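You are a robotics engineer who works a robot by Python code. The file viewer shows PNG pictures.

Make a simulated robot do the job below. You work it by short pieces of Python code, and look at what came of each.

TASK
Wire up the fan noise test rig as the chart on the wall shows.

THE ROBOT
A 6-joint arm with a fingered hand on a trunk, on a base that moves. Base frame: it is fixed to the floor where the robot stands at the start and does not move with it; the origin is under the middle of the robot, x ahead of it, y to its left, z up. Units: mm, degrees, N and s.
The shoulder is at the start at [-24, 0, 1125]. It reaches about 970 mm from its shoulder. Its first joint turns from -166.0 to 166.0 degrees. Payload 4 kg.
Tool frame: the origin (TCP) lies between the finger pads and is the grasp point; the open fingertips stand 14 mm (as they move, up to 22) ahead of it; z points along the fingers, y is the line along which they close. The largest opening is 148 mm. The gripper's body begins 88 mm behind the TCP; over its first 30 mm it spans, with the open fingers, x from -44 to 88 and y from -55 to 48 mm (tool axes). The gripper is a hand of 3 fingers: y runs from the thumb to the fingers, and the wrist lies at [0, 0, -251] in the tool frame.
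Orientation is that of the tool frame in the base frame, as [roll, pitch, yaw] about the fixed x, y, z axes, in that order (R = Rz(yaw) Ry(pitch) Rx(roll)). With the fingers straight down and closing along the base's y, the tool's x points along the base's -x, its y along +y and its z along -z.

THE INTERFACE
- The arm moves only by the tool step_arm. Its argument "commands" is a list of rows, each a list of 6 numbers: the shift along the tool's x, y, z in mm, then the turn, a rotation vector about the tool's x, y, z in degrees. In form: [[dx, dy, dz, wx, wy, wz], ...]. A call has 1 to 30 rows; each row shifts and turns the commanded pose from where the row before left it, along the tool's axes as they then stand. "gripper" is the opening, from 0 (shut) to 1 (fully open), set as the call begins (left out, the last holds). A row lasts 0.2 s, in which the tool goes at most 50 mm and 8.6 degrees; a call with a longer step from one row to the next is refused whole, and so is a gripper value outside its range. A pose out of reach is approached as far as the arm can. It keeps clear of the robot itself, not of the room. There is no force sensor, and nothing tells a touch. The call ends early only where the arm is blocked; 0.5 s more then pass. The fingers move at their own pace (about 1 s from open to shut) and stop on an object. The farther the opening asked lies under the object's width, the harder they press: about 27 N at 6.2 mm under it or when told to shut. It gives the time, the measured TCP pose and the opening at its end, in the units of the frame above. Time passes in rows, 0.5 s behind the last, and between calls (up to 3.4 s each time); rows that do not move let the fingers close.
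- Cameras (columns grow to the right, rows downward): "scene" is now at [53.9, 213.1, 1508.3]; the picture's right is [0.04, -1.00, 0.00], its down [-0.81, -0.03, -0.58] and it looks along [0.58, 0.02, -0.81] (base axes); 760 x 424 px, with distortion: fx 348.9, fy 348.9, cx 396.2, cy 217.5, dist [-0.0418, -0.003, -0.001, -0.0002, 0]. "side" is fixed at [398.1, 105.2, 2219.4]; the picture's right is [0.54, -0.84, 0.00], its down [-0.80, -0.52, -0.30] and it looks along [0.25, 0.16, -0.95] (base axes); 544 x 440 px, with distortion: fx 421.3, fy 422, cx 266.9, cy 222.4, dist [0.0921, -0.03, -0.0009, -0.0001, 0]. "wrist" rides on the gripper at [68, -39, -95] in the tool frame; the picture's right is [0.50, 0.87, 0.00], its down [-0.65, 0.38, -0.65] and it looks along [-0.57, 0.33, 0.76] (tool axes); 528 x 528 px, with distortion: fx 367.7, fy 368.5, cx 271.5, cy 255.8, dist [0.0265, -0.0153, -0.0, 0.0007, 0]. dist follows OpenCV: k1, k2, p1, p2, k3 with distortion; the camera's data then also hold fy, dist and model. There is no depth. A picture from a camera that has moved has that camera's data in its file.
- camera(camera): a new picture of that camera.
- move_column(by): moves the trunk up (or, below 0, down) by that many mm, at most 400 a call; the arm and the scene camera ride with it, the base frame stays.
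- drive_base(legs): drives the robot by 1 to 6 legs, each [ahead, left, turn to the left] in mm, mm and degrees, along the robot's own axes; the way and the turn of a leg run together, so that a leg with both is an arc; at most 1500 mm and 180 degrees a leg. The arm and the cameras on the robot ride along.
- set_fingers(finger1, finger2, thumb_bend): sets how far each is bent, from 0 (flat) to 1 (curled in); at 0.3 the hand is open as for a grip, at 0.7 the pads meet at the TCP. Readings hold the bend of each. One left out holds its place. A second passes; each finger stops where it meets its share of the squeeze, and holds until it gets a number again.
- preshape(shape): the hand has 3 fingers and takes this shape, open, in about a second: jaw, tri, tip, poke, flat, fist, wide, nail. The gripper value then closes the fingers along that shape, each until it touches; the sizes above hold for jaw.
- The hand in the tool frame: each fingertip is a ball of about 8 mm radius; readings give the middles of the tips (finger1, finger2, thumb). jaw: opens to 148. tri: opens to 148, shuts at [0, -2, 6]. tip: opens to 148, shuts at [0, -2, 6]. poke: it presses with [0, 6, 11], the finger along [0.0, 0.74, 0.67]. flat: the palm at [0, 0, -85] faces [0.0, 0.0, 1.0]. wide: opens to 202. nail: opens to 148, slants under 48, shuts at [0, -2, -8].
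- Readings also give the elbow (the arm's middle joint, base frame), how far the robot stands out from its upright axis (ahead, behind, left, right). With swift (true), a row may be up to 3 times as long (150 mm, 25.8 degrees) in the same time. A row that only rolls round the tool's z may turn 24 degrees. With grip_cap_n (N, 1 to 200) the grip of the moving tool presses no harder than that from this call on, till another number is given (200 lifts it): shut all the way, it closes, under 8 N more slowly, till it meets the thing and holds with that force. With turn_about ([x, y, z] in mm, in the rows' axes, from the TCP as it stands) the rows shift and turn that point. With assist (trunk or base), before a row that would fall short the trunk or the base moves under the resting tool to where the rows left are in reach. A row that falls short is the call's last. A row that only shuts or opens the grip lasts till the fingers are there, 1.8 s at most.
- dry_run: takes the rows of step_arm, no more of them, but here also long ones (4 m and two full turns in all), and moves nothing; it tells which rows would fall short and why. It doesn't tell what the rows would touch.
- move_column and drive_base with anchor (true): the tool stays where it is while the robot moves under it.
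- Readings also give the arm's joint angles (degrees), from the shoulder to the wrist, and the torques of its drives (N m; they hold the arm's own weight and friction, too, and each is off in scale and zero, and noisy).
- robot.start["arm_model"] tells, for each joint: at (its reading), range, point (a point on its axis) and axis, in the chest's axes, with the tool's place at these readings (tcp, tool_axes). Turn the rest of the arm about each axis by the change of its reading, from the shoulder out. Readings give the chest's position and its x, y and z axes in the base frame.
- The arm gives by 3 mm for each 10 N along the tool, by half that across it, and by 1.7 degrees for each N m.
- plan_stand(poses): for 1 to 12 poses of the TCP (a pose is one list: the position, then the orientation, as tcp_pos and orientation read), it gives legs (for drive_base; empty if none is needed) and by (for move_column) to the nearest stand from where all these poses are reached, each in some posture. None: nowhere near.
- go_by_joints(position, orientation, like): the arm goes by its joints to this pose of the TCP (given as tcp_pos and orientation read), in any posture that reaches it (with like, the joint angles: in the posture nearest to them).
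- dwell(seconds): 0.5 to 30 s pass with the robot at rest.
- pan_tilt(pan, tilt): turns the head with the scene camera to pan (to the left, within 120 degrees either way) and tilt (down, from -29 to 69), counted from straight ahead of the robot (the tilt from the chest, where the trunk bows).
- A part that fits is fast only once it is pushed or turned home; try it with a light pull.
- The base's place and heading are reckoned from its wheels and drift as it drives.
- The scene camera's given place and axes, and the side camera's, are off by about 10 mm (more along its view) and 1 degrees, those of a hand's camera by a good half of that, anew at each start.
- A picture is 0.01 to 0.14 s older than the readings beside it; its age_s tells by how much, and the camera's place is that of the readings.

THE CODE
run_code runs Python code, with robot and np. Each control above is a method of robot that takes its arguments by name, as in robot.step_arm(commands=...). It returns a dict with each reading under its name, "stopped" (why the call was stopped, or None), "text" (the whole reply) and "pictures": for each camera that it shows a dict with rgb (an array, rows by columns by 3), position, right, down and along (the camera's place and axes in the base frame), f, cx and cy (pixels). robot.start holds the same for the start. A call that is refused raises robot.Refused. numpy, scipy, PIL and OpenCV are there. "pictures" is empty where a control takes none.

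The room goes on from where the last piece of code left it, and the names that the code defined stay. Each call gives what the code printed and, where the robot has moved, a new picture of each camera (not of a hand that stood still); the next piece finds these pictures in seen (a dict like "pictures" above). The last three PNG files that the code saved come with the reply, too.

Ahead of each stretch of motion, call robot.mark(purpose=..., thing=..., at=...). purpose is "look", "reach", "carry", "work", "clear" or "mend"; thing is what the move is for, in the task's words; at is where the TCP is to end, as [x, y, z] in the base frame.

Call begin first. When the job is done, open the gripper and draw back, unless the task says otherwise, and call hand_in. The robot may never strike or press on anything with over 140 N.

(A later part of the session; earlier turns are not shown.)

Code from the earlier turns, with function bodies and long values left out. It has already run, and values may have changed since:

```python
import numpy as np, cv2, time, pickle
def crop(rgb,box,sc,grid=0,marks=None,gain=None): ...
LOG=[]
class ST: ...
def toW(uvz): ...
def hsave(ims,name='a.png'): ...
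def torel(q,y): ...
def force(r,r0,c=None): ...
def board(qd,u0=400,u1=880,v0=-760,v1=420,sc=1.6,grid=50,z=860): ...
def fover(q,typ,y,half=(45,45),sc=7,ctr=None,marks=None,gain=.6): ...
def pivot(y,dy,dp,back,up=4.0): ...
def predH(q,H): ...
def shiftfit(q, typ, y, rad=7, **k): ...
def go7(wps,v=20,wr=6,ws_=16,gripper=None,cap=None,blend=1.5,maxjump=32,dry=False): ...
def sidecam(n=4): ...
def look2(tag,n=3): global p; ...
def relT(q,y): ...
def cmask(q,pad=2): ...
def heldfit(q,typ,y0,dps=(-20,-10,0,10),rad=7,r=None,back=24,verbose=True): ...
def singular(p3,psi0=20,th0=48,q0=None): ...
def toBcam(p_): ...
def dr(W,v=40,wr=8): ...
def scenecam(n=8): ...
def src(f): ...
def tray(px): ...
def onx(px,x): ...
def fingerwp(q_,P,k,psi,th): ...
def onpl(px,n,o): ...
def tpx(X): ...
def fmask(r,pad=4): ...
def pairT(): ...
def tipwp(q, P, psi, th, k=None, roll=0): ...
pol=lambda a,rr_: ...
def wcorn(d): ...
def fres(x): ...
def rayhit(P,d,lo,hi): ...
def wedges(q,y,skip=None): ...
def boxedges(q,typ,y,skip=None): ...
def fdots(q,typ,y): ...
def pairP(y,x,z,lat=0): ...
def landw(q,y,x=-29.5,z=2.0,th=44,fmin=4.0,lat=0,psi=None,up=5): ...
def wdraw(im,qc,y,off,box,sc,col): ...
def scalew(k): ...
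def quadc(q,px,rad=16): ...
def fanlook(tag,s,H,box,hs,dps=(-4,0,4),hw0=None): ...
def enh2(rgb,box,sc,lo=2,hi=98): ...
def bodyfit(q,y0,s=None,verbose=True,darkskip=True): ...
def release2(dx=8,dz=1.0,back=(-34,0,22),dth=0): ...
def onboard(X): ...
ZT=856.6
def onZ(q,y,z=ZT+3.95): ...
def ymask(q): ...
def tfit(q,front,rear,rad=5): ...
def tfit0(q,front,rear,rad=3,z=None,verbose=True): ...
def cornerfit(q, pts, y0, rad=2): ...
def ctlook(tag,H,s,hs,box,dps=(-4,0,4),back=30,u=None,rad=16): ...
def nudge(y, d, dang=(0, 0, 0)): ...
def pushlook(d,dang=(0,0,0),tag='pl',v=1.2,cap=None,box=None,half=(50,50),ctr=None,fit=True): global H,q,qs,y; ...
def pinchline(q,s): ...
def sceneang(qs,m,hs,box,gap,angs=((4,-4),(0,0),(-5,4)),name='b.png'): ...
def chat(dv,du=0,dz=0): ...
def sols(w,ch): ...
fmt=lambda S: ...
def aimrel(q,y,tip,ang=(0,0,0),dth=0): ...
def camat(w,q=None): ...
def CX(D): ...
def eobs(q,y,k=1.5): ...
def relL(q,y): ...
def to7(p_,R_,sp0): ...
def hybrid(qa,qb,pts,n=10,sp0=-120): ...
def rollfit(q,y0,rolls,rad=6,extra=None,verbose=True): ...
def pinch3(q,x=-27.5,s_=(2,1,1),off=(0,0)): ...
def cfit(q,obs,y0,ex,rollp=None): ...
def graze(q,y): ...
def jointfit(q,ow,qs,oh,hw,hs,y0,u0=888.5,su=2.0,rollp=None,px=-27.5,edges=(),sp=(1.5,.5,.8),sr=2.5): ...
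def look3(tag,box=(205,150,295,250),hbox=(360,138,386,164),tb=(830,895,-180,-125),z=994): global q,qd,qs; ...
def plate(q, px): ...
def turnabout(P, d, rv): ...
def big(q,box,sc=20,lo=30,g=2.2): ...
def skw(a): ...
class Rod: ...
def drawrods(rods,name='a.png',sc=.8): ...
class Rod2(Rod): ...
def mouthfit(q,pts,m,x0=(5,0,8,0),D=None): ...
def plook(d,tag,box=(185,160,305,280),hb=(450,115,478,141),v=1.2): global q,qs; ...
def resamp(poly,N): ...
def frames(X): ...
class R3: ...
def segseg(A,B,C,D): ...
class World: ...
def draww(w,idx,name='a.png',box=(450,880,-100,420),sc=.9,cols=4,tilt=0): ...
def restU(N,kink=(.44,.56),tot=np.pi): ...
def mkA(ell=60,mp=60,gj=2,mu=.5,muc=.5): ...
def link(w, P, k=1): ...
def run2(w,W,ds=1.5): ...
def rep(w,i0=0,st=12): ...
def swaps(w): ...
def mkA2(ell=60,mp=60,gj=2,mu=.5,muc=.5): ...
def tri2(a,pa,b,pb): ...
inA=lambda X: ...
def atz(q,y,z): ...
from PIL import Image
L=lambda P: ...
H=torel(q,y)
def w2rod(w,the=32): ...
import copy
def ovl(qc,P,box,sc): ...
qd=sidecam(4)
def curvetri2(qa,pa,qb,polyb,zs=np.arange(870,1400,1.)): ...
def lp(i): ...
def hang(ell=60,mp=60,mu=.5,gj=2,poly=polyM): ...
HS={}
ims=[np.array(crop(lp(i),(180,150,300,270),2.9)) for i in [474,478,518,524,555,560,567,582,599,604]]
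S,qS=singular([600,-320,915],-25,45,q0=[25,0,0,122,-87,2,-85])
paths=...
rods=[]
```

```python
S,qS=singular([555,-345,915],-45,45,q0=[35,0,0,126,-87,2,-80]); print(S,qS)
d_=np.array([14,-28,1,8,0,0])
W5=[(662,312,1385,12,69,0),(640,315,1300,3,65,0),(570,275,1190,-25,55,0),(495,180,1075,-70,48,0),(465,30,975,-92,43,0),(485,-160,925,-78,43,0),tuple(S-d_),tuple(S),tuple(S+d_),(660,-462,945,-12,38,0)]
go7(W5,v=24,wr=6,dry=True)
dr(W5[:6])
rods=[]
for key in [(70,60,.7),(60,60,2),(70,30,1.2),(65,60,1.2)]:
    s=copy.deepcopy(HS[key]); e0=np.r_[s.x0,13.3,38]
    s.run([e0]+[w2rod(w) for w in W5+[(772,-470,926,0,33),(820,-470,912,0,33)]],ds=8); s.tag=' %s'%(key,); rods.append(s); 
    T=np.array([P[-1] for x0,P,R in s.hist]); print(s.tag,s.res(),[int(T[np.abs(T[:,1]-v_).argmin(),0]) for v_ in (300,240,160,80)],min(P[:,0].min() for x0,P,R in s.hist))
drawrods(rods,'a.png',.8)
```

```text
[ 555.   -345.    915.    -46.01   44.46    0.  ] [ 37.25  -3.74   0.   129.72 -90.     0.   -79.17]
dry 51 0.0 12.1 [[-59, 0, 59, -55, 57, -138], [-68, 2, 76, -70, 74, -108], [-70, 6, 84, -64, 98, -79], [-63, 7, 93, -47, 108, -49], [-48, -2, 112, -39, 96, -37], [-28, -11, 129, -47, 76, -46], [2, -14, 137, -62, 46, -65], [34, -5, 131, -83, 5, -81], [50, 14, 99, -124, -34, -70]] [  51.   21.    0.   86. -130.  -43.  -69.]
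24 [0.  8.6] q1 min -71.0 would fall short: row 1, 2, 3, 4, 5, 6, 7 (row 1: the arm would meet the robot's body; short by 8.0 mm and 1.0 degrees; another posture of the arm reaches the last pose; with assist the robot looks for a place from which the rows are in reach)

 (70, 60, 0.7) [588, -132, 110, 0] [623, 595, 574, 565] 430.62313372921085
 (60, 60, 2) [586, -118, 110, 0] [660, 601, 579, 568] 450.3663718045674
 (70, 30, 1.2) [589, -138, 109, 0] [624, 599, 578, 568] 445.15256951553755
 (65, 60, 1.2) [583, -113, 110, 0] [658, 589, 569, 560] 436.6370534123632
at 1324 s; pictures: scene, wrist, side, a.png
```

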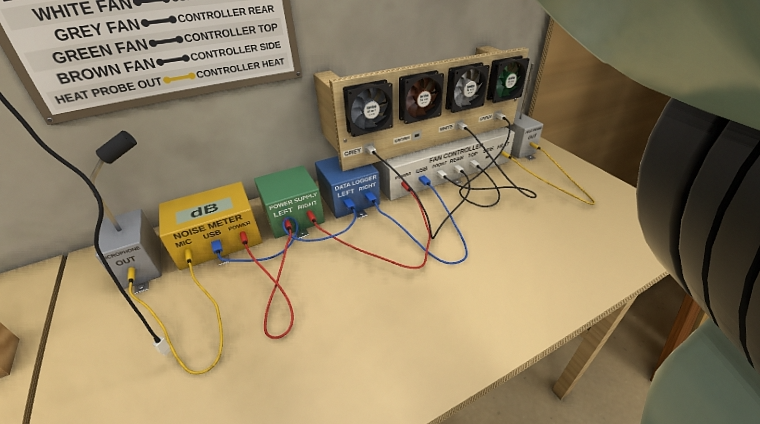

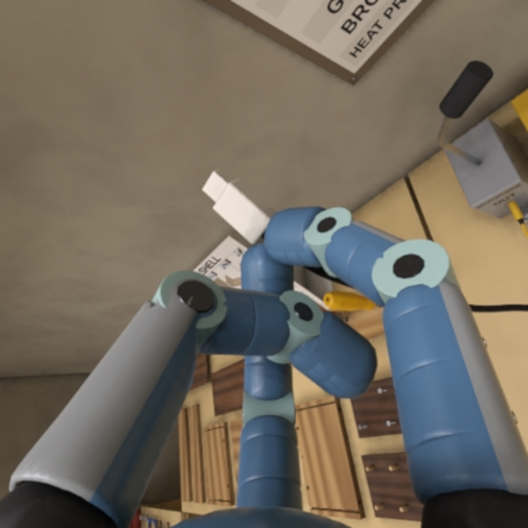

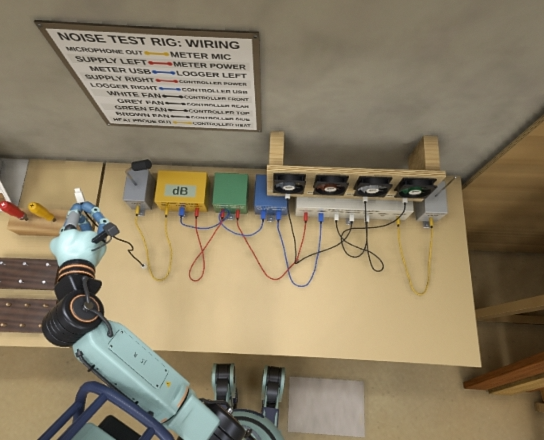

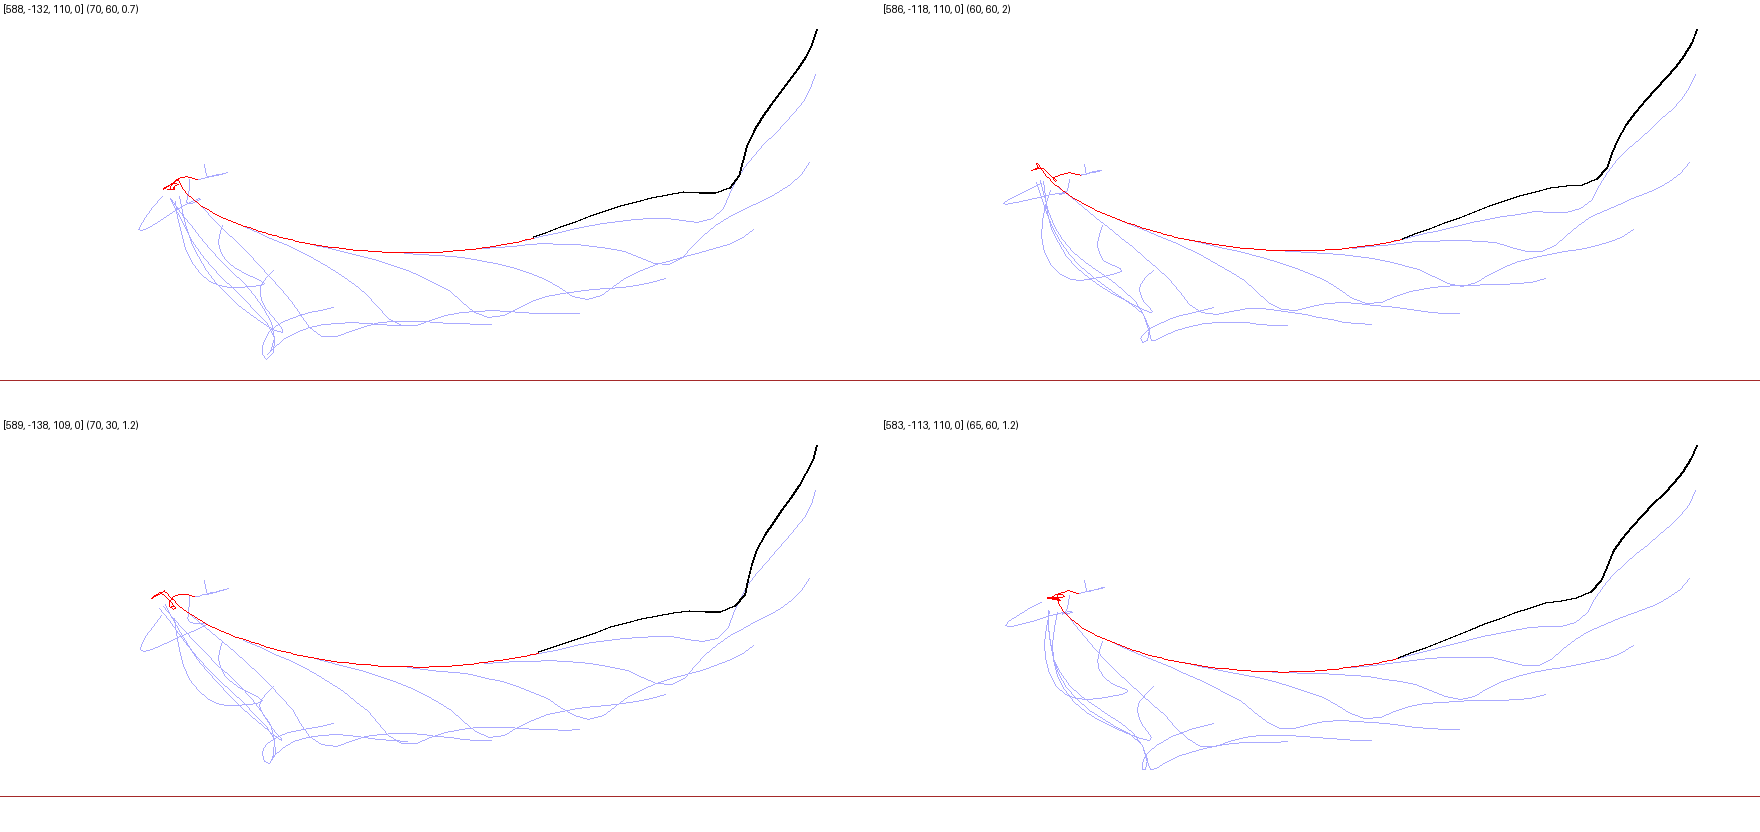

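```python
for Wc in [[(662,305,1385,20,63,0),(640,310,1300,10,58,0),(575,272,1190,-22,50,0),(497,178,1075,-68,46,0)],
           [(664,305,1385,24,66,0),(645,308,1300,12,60,0),(578,268,1190,-22,52,0),(500,172,1075,-70,47,0)],
           [(665,298,1385,20,66,0),(645,298,1305,8,62,0),(576,262,1190,-24,53,0),(500,170,1075,-70,48,0)]]:
    dr(Wc+W5[4:6],v=30,wr=7)
```

```text
30 [0.  8.4] q1 min -69.0 every row is in reach

30 [0.  8.7] q1 min -69.0 every row is in reach

29 [0.  8.8] q1 min -69.0 every row is in reach
at 1324 s; pictures: scene, wrist, side
```

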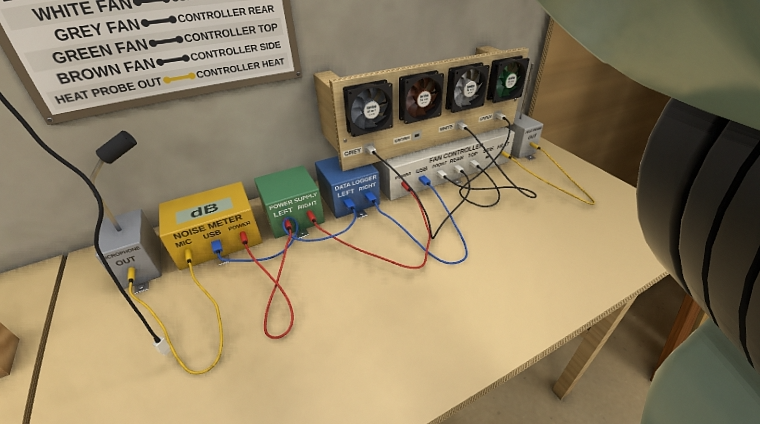

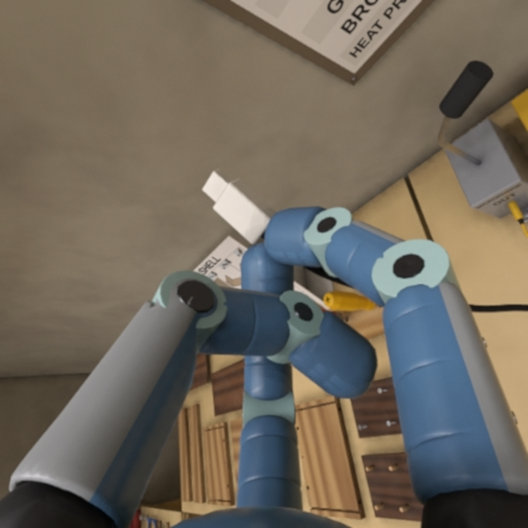

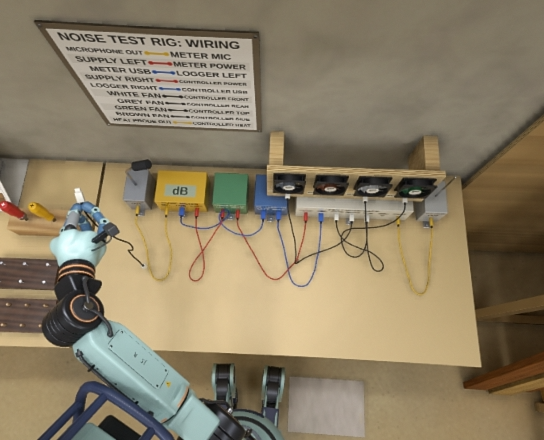

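```python
W6=[(662,305,1385,20,63,0),(640,310,1300,10,58,0),(575,272,1190,-22,50,0),(497,178,1075,-68,46,0)]+W5[4:]
ok=True
for key in [(70,60,.7),(60,60,2),(70,30,1.2),(65,60,1.2)]:
    s=copy.deepcopy(HS[key]); e0=np.r_[s.x0,13.3,38]
    s.run([e0]+[w2rod(w) for w in W6],ds=8)
    T=np.array([P[-1] for x0,P,R in s.hist]); print(key,s.res(),[int(T[np.abs(T[:,1]-v_).argmin(),0]) for v_ in (300,240,160,80)],min(P[:,0].min() for x0,P,R in s.hist)); ok&=abs(s.res()[3])<20
if ok:
    r=go7(W6[:6],v=[16,20,24,26,26,26],wr=6)
    qd=sidecam(3); q=look2('x5'); board(qd,400,900,-500,420,1.7,50,858).save('b.png')
```

```text
(70, 60, 0.7) [571, -60, 96, 0] [629, 597, 576, 566] 430.40994937781863
(60, 60, 2) [569, -50, 96, 0] [660, 597, 575, 565] 442.26704378791663
(70, 30, 1.2) [571, -65, 94, 0] [622, 596, 575, 566] 435.66456501743676
(65, 60, 1.2) [565, -45, 97, 0] [613, 586, 567, 559] 433.26601460700135
t 1332.5 36 rows; at [ 485. -160.  925.  -78.   43.    0.] -120.0 err [ 0.15 -1.07 -2.11 -0.38 -0.4   0.1 ] q [-7.2, -13.9, 0.0, 136.5, -56.7, 56.0, -58.3]
at 1333 s; pictures: scene, wrist, side, b.png
```

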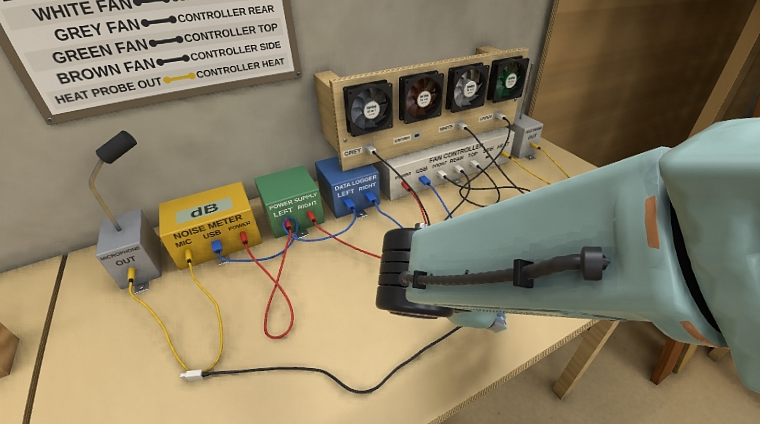

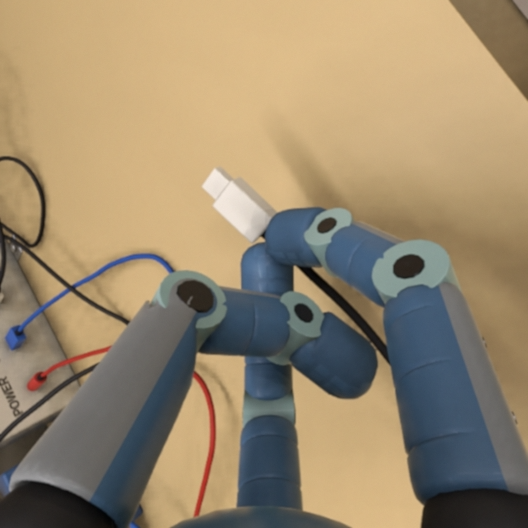

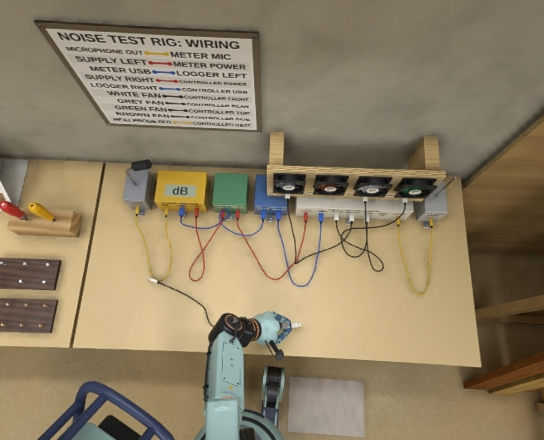

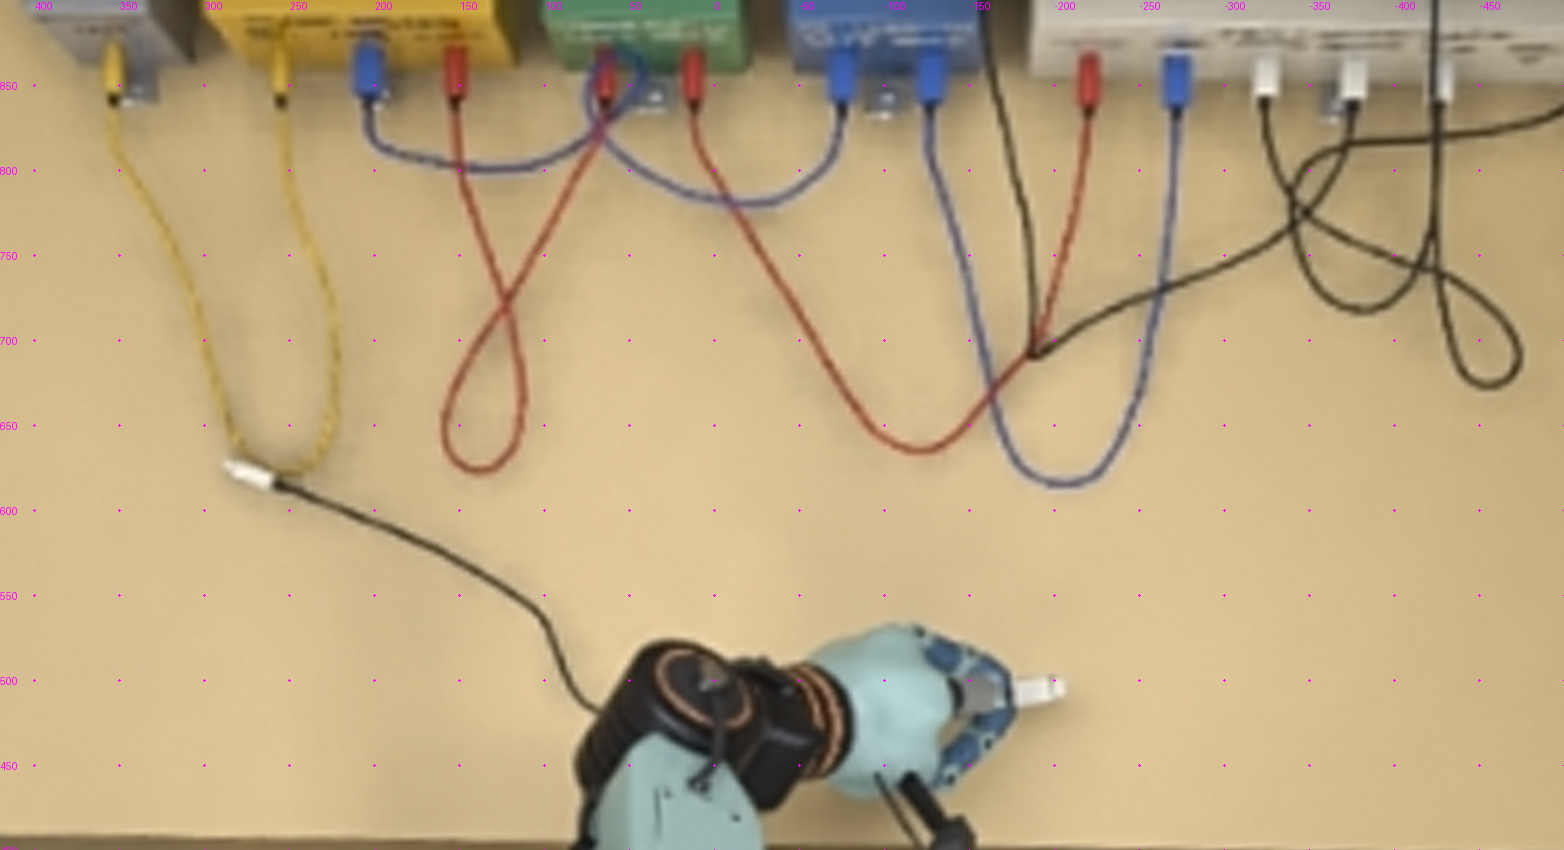

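```python
qs=scenecam(6); qd=sidecam(6); qsb=toBcam(qs)
hsave([crop(qs['rgb'],(165,350,235,400),12),crop(qd['rgb'],(140,268,175,293),24)],'a.png')
y=heldfit(q,'w',predH(q,H),dps=(-6,0,6),rad=7,back=29); print(y)
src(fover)
crop(qs['rgb'],(150,280,530,424),4).save('b.png')
```

```text
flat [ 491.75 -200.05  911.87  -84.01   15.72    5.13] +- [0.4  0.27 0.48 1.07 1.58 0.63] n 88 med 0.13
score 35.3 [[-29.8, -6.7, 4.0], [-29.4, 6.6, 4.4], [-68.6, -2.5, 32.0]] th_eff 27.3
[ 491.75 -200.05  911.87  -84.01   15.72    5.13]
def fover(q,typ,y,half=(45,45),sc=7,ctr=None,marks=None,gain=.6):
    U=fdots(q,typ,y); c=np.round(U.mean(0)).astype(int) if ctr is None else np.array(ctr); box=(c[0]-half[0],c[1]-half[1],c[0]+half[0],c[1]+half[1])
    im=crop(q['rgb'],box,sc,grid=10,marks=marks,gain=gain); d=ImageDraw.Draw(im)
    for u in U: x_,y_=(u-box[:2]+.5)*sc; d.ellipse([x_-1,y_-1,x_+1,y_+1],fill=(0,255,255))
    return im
at 1333 s; pictures: a.png, b.png
```

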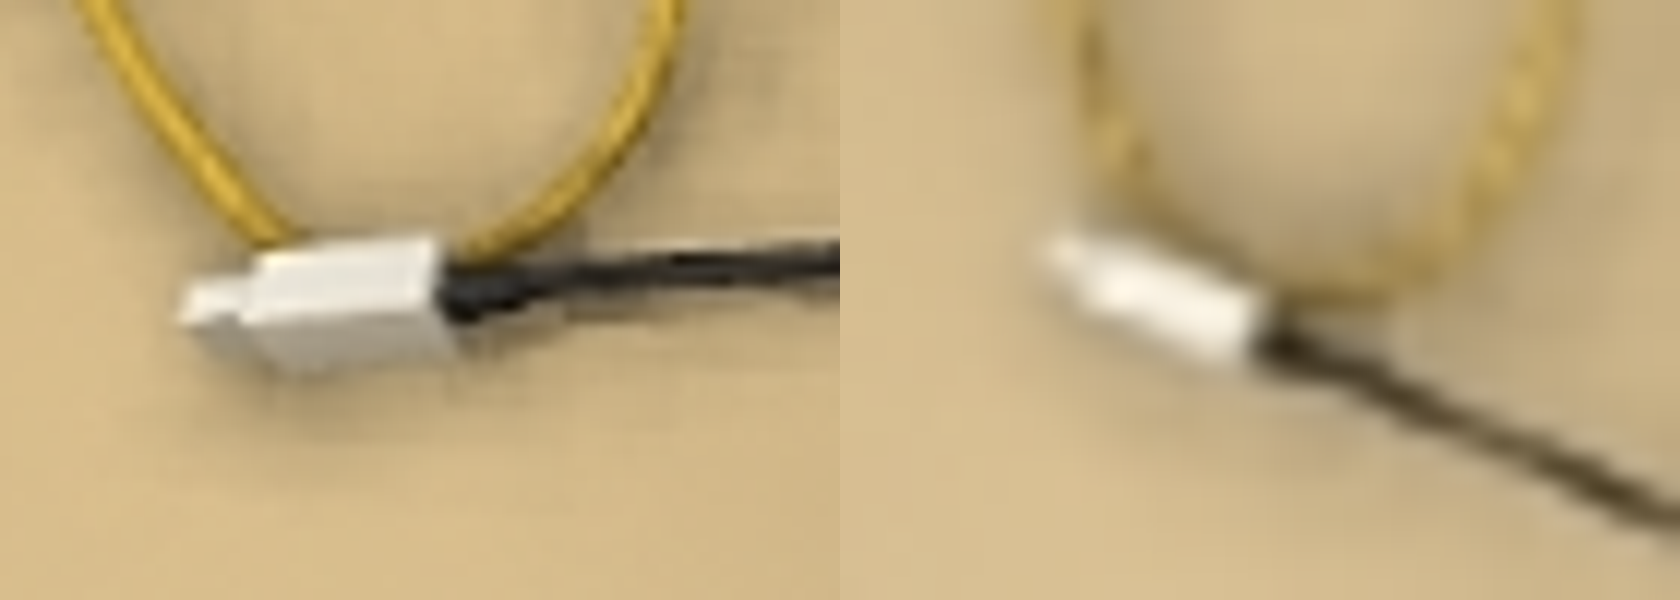

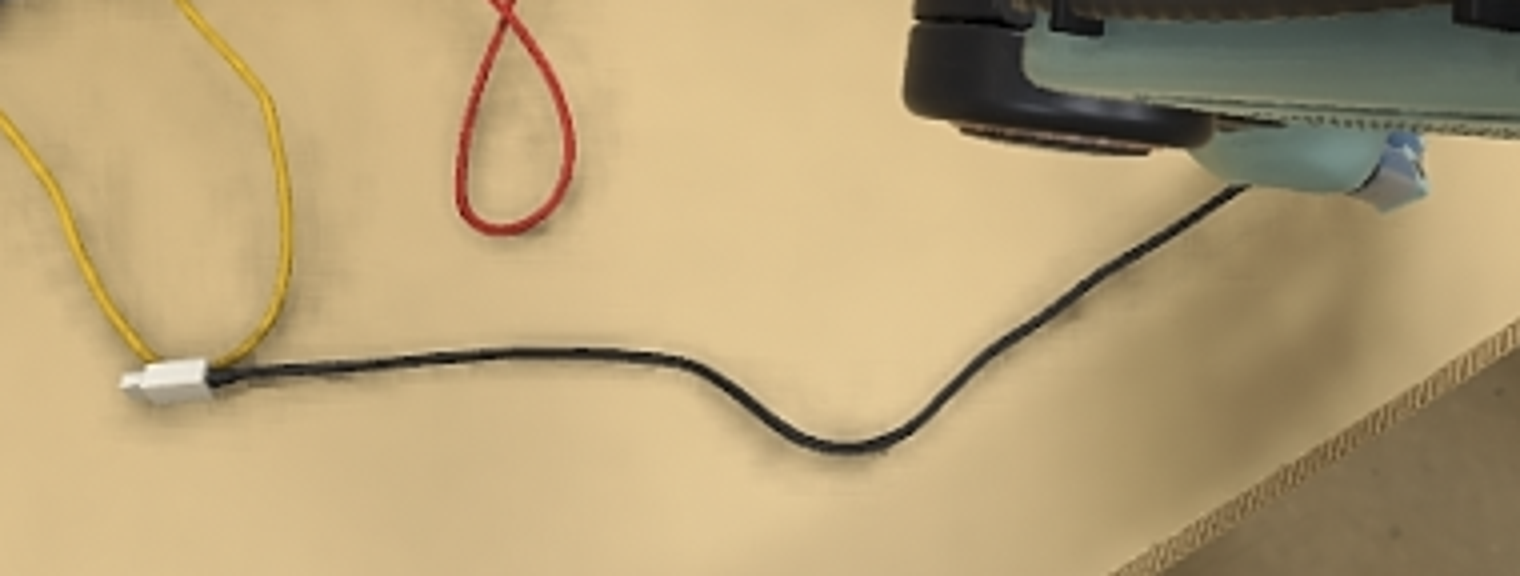

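```python
print([np.round(LOG[i]['w'],1) for i in (589,590,594,595,598)])
H=torel(q,y)
S,qS=singular([540,-335,912],-45,45,q0=[35,0,0,126,-87,2,-80]); print(S,qS)
d_=np.array([14,-28,-1,8,0,0])
W=[tuple(S-d_),tuple(S),tuple(S+d_),(585,-430,892,-22,46,0)]
go7(W,v=[22,18,18,16],wr=5,dry=True); dr(W,v=22,wr=5)
r=go7(W,v=[22,18,18,16],wr=5)
qd=sidecam(3); q=look2('x6'); board(qd,400,900,-600,320,1.7,50,858).save('b.png')
```

```text
[array([ 729.5,   54. ,  886.5, -100. ,   36. ,    0. ]), array([ 729.5,   54. ,  886.5, -100. ,   36. ,    0. ]), array([757. ,  55. , 886.5, -76. ,  36. ,   0. ]), array([757. ,  55. , 886.5, -76. ,  36. ,   0. ]), array([728.2,  58.8, 883. , -90.8,  46.5,   0. ])]
[ 540.   -335.    912.    -46.35   43.74    0.  ] [ 37.36  -5.72   0.   132.45 -90.     0.   -78.99]
dry 17 0.0 6.4 [[-5, -15, 137, -59, 53, -60], [5, -15, 138, -64, 42, -67], [16, -14, 138, -69, 29, -74], [26, -11, 137, -75, 16, -79], [35, -7, 134, -81, 4, -84], [42, -3, 129, -87, -8, -89], [47, 3, 125, -86, -17, -98], [51, 8, 120, -87, -25, -104], [53, 13, 115, -90, -30, -106]] [  53.   13.    0.  115.  -90.  -30. -106.]
15 [0.  6.9] q1 min -5.0 every row is in reach

t 1336.7 17 rows; at [ 585. -430.  892.  -22.   46.    0.] -120.0 err [ 0.37 -0.12 -1.73 -0.08 -0.1   0.1 ] q [53.4, 12.8, 0.0, 115.3, -89.8, -29.9, -106.3]
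at 1337 s; pictures: scene, wrist, side, b.png
```

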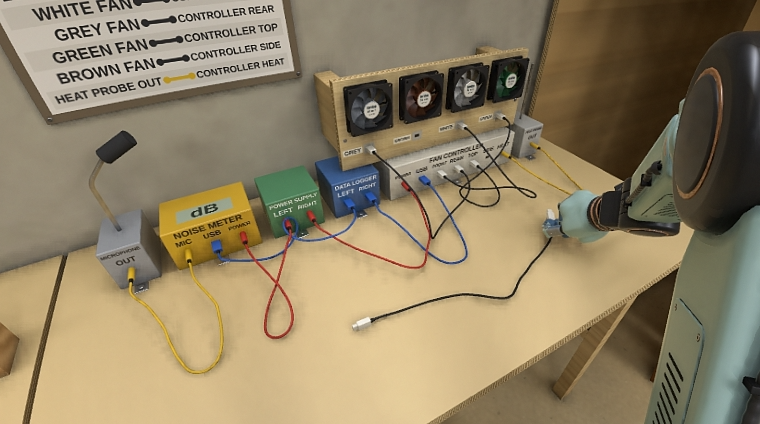

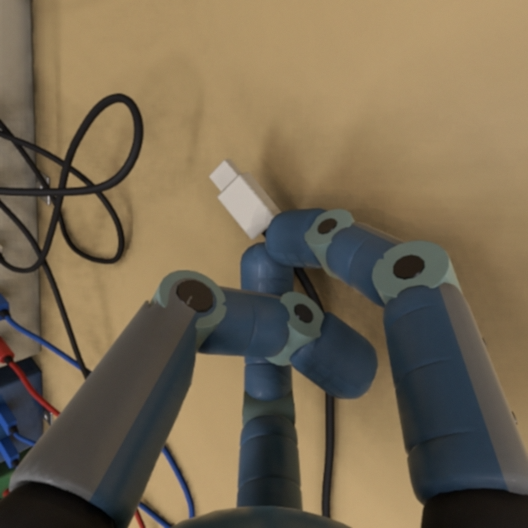

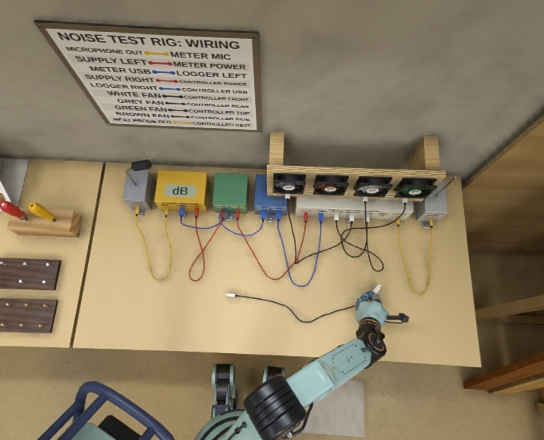

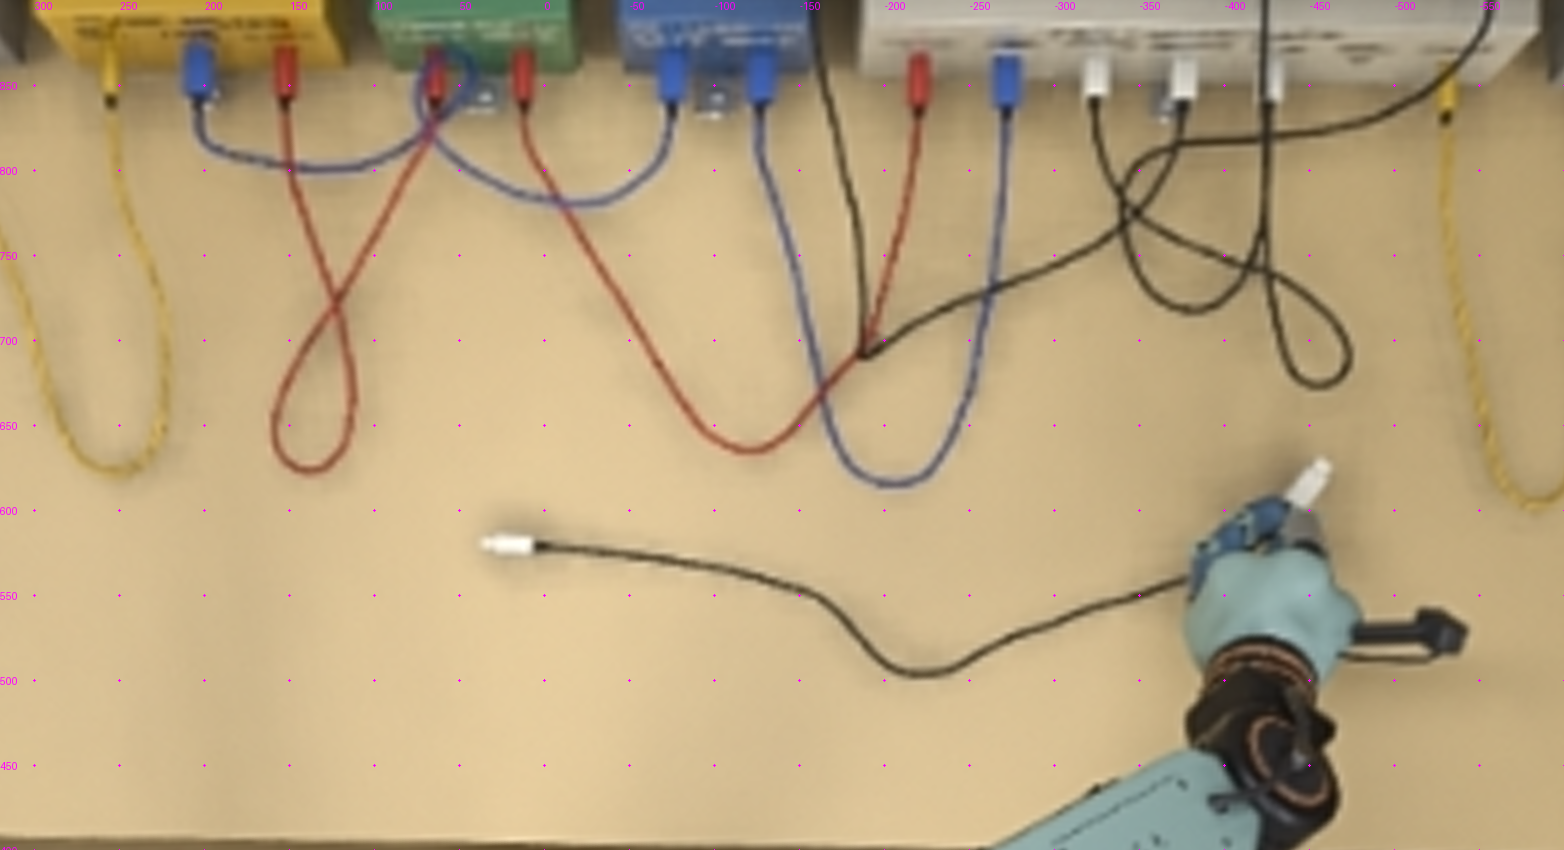

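```python
y0=predH(q,H); 
y=heldfit(q,'w',pivot(y0,-8,0,29,0),dps=(-6,0,6),rad=8,back=29); print(y); H=torel(q,y)
qs=scenecam(6)
hsave([fover(q,'w',y,half=(55,55),sc=6),crop(qs['rgb'],(340,305,390,345),16)],'a.png')
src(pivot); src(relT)
```

```text
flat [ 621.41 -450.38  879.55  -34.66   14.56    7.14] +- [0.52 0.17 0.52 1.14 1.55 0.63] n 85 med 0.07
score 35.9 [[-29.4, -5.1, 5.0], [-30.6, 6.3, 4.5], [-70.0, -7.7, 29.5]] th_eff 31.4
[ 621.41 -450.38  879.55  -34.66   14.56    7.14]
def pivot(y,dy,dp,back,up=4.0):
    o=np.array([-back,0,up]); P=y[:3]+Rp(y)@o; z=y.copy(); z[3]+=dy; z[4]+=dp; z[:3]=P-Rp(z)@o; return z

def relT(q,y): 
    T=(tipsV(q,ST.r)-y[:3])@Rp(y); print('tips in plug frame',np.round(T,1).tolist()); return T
at 1337 s; pictures: a.png
```

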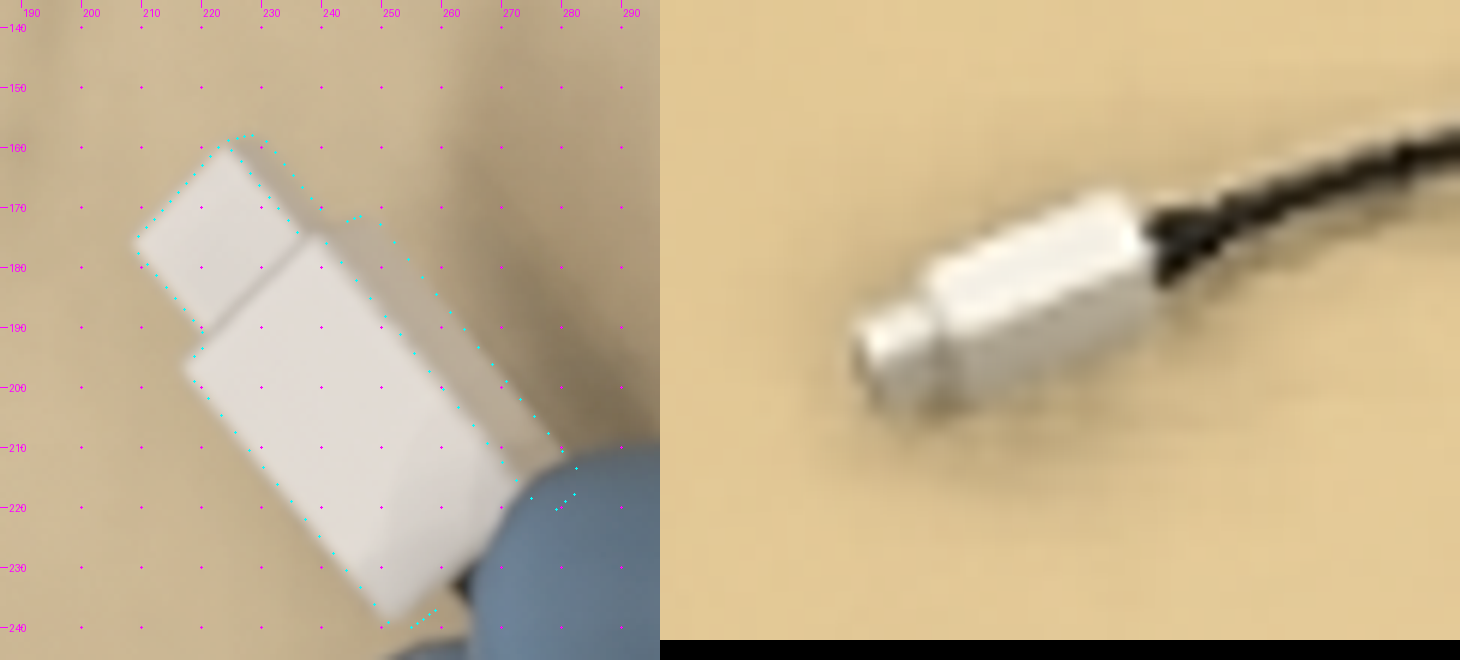

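```python
robot.mark(purpose='mend',thing=ST.thing,at=[float(a) for a in toW(np.array([581,-414,885.]))])
r=go7([(581,-414,885.5,-28,46,0)],v=6,wr=3); rA=r
r=robot.set_fingers(finger1=.66,finger2=.66); ST.r=r; print(r['fingertips'],force(r,rA)[0])
q=look2('x7',4)
crop(q['rgb'],(150,110,400,360),4,grid=10).save('a.png')
```

```text
t 1338.1 4 rows; at [ 581.  -414.   885.5  -28.    46.    -0. ] -120.0 err [-0.06  0.03 -0.94 -0.18 -0.    0.1 ] q [50.0, 10.3, 0.0, 120.0, -79.7, -23.6, -110.4]
[[13.9, 8.3, 5.9], [-13.4, 7.0, 6.4], [-0.7, 28.7, -40.8]] [-1.14  0.48 -0.11]
at 1339 s; pictures: scene, wrist, side, a.png
```

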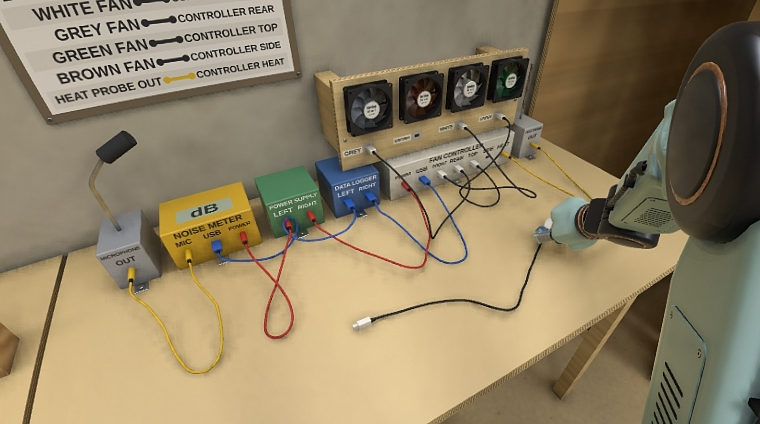

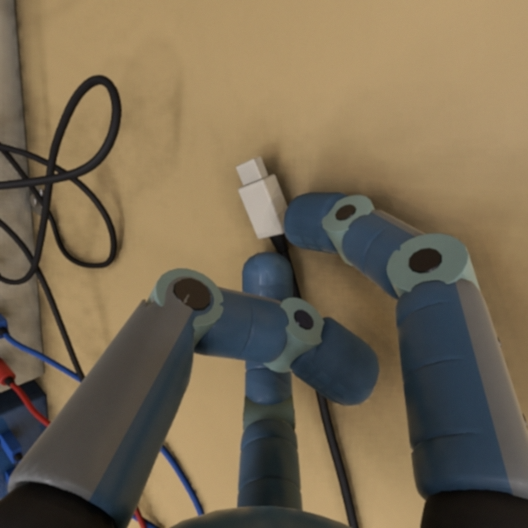

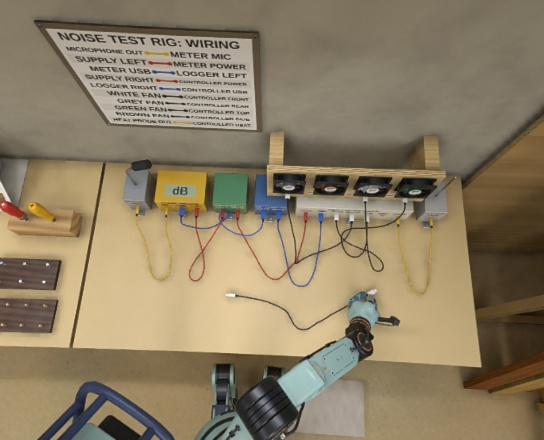

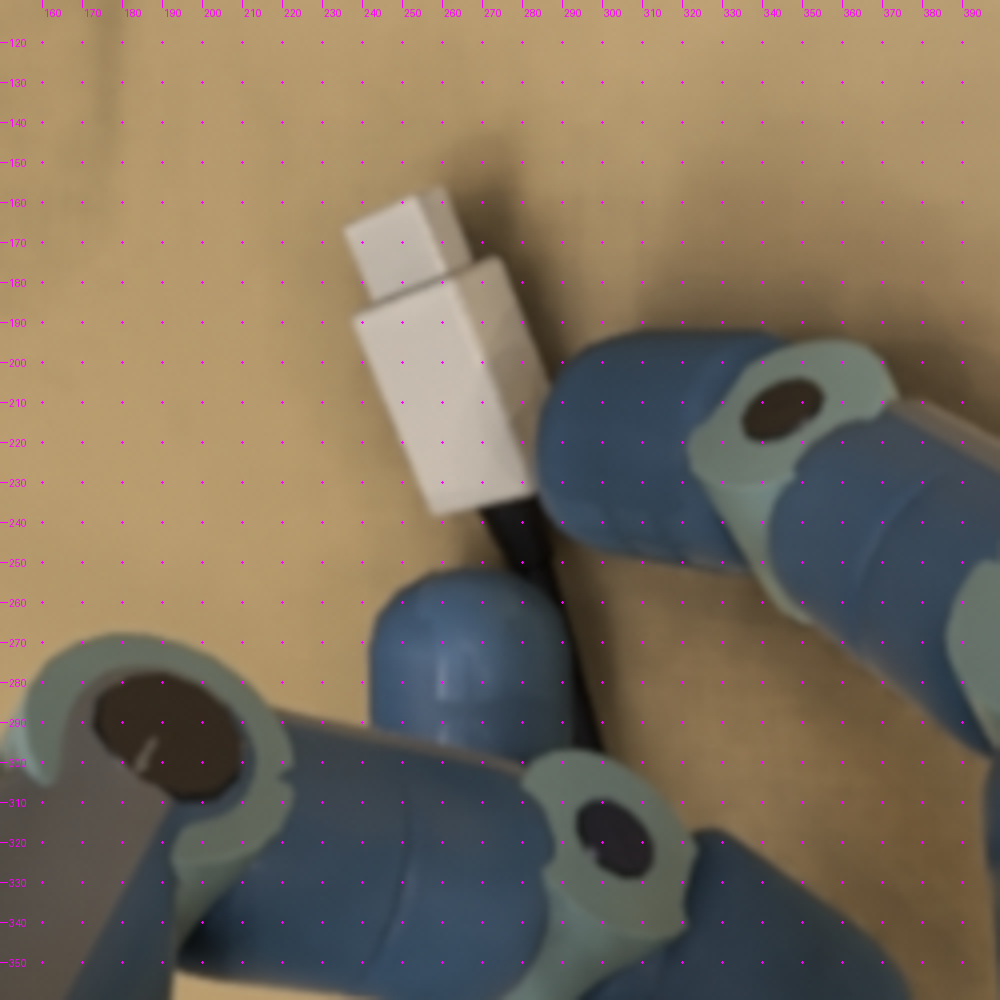

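```python
y=tfit0(q,(250,184),(270,235)); print(y); relT(q,y)
fover(q,'w',y,half=(55,55),sc=6).save('a.png')
w5=tipwp(q,pairP(y,-29.3,2),y[3],46); print(w5)
for ps in (-35,-45,-50,-55,y[3]):
    w=tipwp(q,pairP(y,-29.3,5),ps,46); print(np.round(w,1),[np.round(s_).astype(int).tolist() for s_ in sols(w,ST.ch)])
S,qS=singular(tipwp(q,pairP(y,-29.3,5),-50,45)[:3],-45,45,q0=[40,5,0,126,-87,2,-80]); print(S,qS)
```

```text
flat [ 610.78 -439.54  864.21  -59.39    9.      0.17] +- [0.28 0.1  0.34 0.88 1.11 0.52] n 96 med 0.20
[ 610.78 -439.54  864.21  -59.39    9.      0.17]
tips in plug frame [[-20.0, -19.3, 3.8], [-32.8, 4.7, 6.4], [-65.0, -31.6, 28.9]]
[ 590.29 -404.05  886.63  -59.39   46.      0.  ]
[ 586.8 -407.1  889.6  -35.    46.     0. ] [[46, 8, 0, 121, -73, -15, -110], [46, 8, 0, 121, 107, 15, 70]]
[ 588.1 -405.7  889.6  -45.    46.     0. ] [[41, 7, 0, 121, -41, -5, -131], [41, 7, 0, 121, 139, 5, 49]]
[ 588.8 -405.   889.6  -50.    46.     0. ] [[39, 7, 0, 121, -147, 4, -20], [39, 7, 0, 121, 33, -4, 160]]
[ 589.6 -404.5  889.6  -55.    46.     0. ] [[36, 8, 0, 120, -100, 7, -62], [36, 8, 0, 120, 80, -7, 118]]
[ 590.3 -404.1  889.6  -59.4   46.     0. ] [[34, 8, 0, 119, -87, 12, -71], [34, 8, 0, 119, 93, -12, 109]]
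[ 589.01 -405.3   889.82  -48.77   44.02    0.  ] [ 39.49   7.46   0.   119.32 -90.     0.   -78.52]
at 1339 s; pictures: a.png
```

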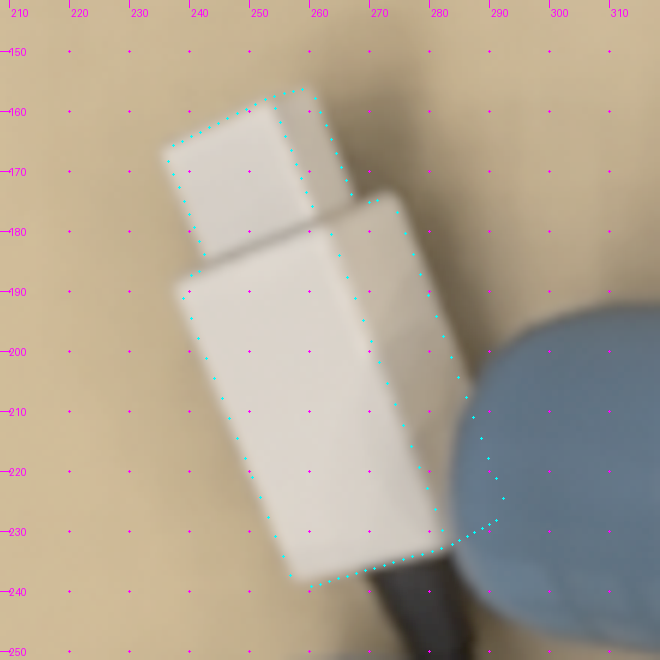

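```python
y0=y.copy(); y0[2]=ZT+4; y0[4]=0
Pc=pairP(y0,-29.5,11)
S,qS=singular(tipwp(q,Pc,-49,44)[:3],-48,44,q0=[40,5,0,120,-87,2,-80]); print(S)
W=[ST.w+[0,0,4,0,0,0],tipwp(q,Pc,-39,S[4]+.3),S,tipwp(q,Pc,y[3],S[4]+.3)]
print(np.round(W,1)); go7(W,v=4,wr=4.5,dry=True); dr(W,v=4,wr=4.5)
robot.mark(purpose='mend',thing=ST.thing,at=[float(a) for a in toW(W[-1][:3])])
r=go7(W,v=4,wr=4.5)
q=look2('x8',4); y=shiftfit(q,'w',y0,rad=7,sig=(3,3,2,5,.7,1),pxskip=cmask(q)); relT(q,y)
fover(q,'w',y,half=(75,75),sc=6).save('a.png')
```

```text
[ 588.99 -405.51  892.39  -48.76   44.27   -0.  ]
[[ 581.  -414.   889.5  -28.    46.    -0. ]
 [ 587.5 -406.6  892.3  -39.    44.6    0. ]
 [ 589.  -405.5  892.4  -48.8   44.3   -0. ]
 [ 590.4 -404.3  892.3  -59.4   44.6    0. ]]
dry 10 0.0 9.7 [[50, 10, 120, -81, -23, -109], [49, 9, 120, -81, -22, -107], [47, 8, 120, -80, -17, -104], [45, 8, 120, -80, -13, -101], [43, 7, 120, -79, -8, -97], [41, 7, 120, -77, -4, -96], [39, 7, 119, -82, 1, -86], [37, 7, 119, -77, 5, -87], [36, 8, 118, -75, 9, -85], [35, 8, 118, -74, 11, -84]] [ 35.   8.   0. 118. -74.  11. -84.]
10 [ 0.  11.5] q1 min 35.0 every row is in reach

t 1341.8 10 rows; at [ 590.44 -404.31  892.29  -59.39   44.57   -0.  ] -120.0 err [ 0.91  0.37 -1.99  0.01  0.03  0.1 ] q [34.8, 8.0, 0.0, 117.7, -74.9, 11.3, -83.1]
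flat [ 608.63 -442.6   860.18  -63.73   -1.11    1.19] +- [0.42 0.13 0.52 0.66 1.   0.58] n 83 med 0.05
tips in plug frame [[-32.1, -12.3, 10.9], [-33.5, 14.5, 10.7], [-80.3, -1.8, 27.6]]
at 1342 s; pictures: scene, wrist, side, a.png
```

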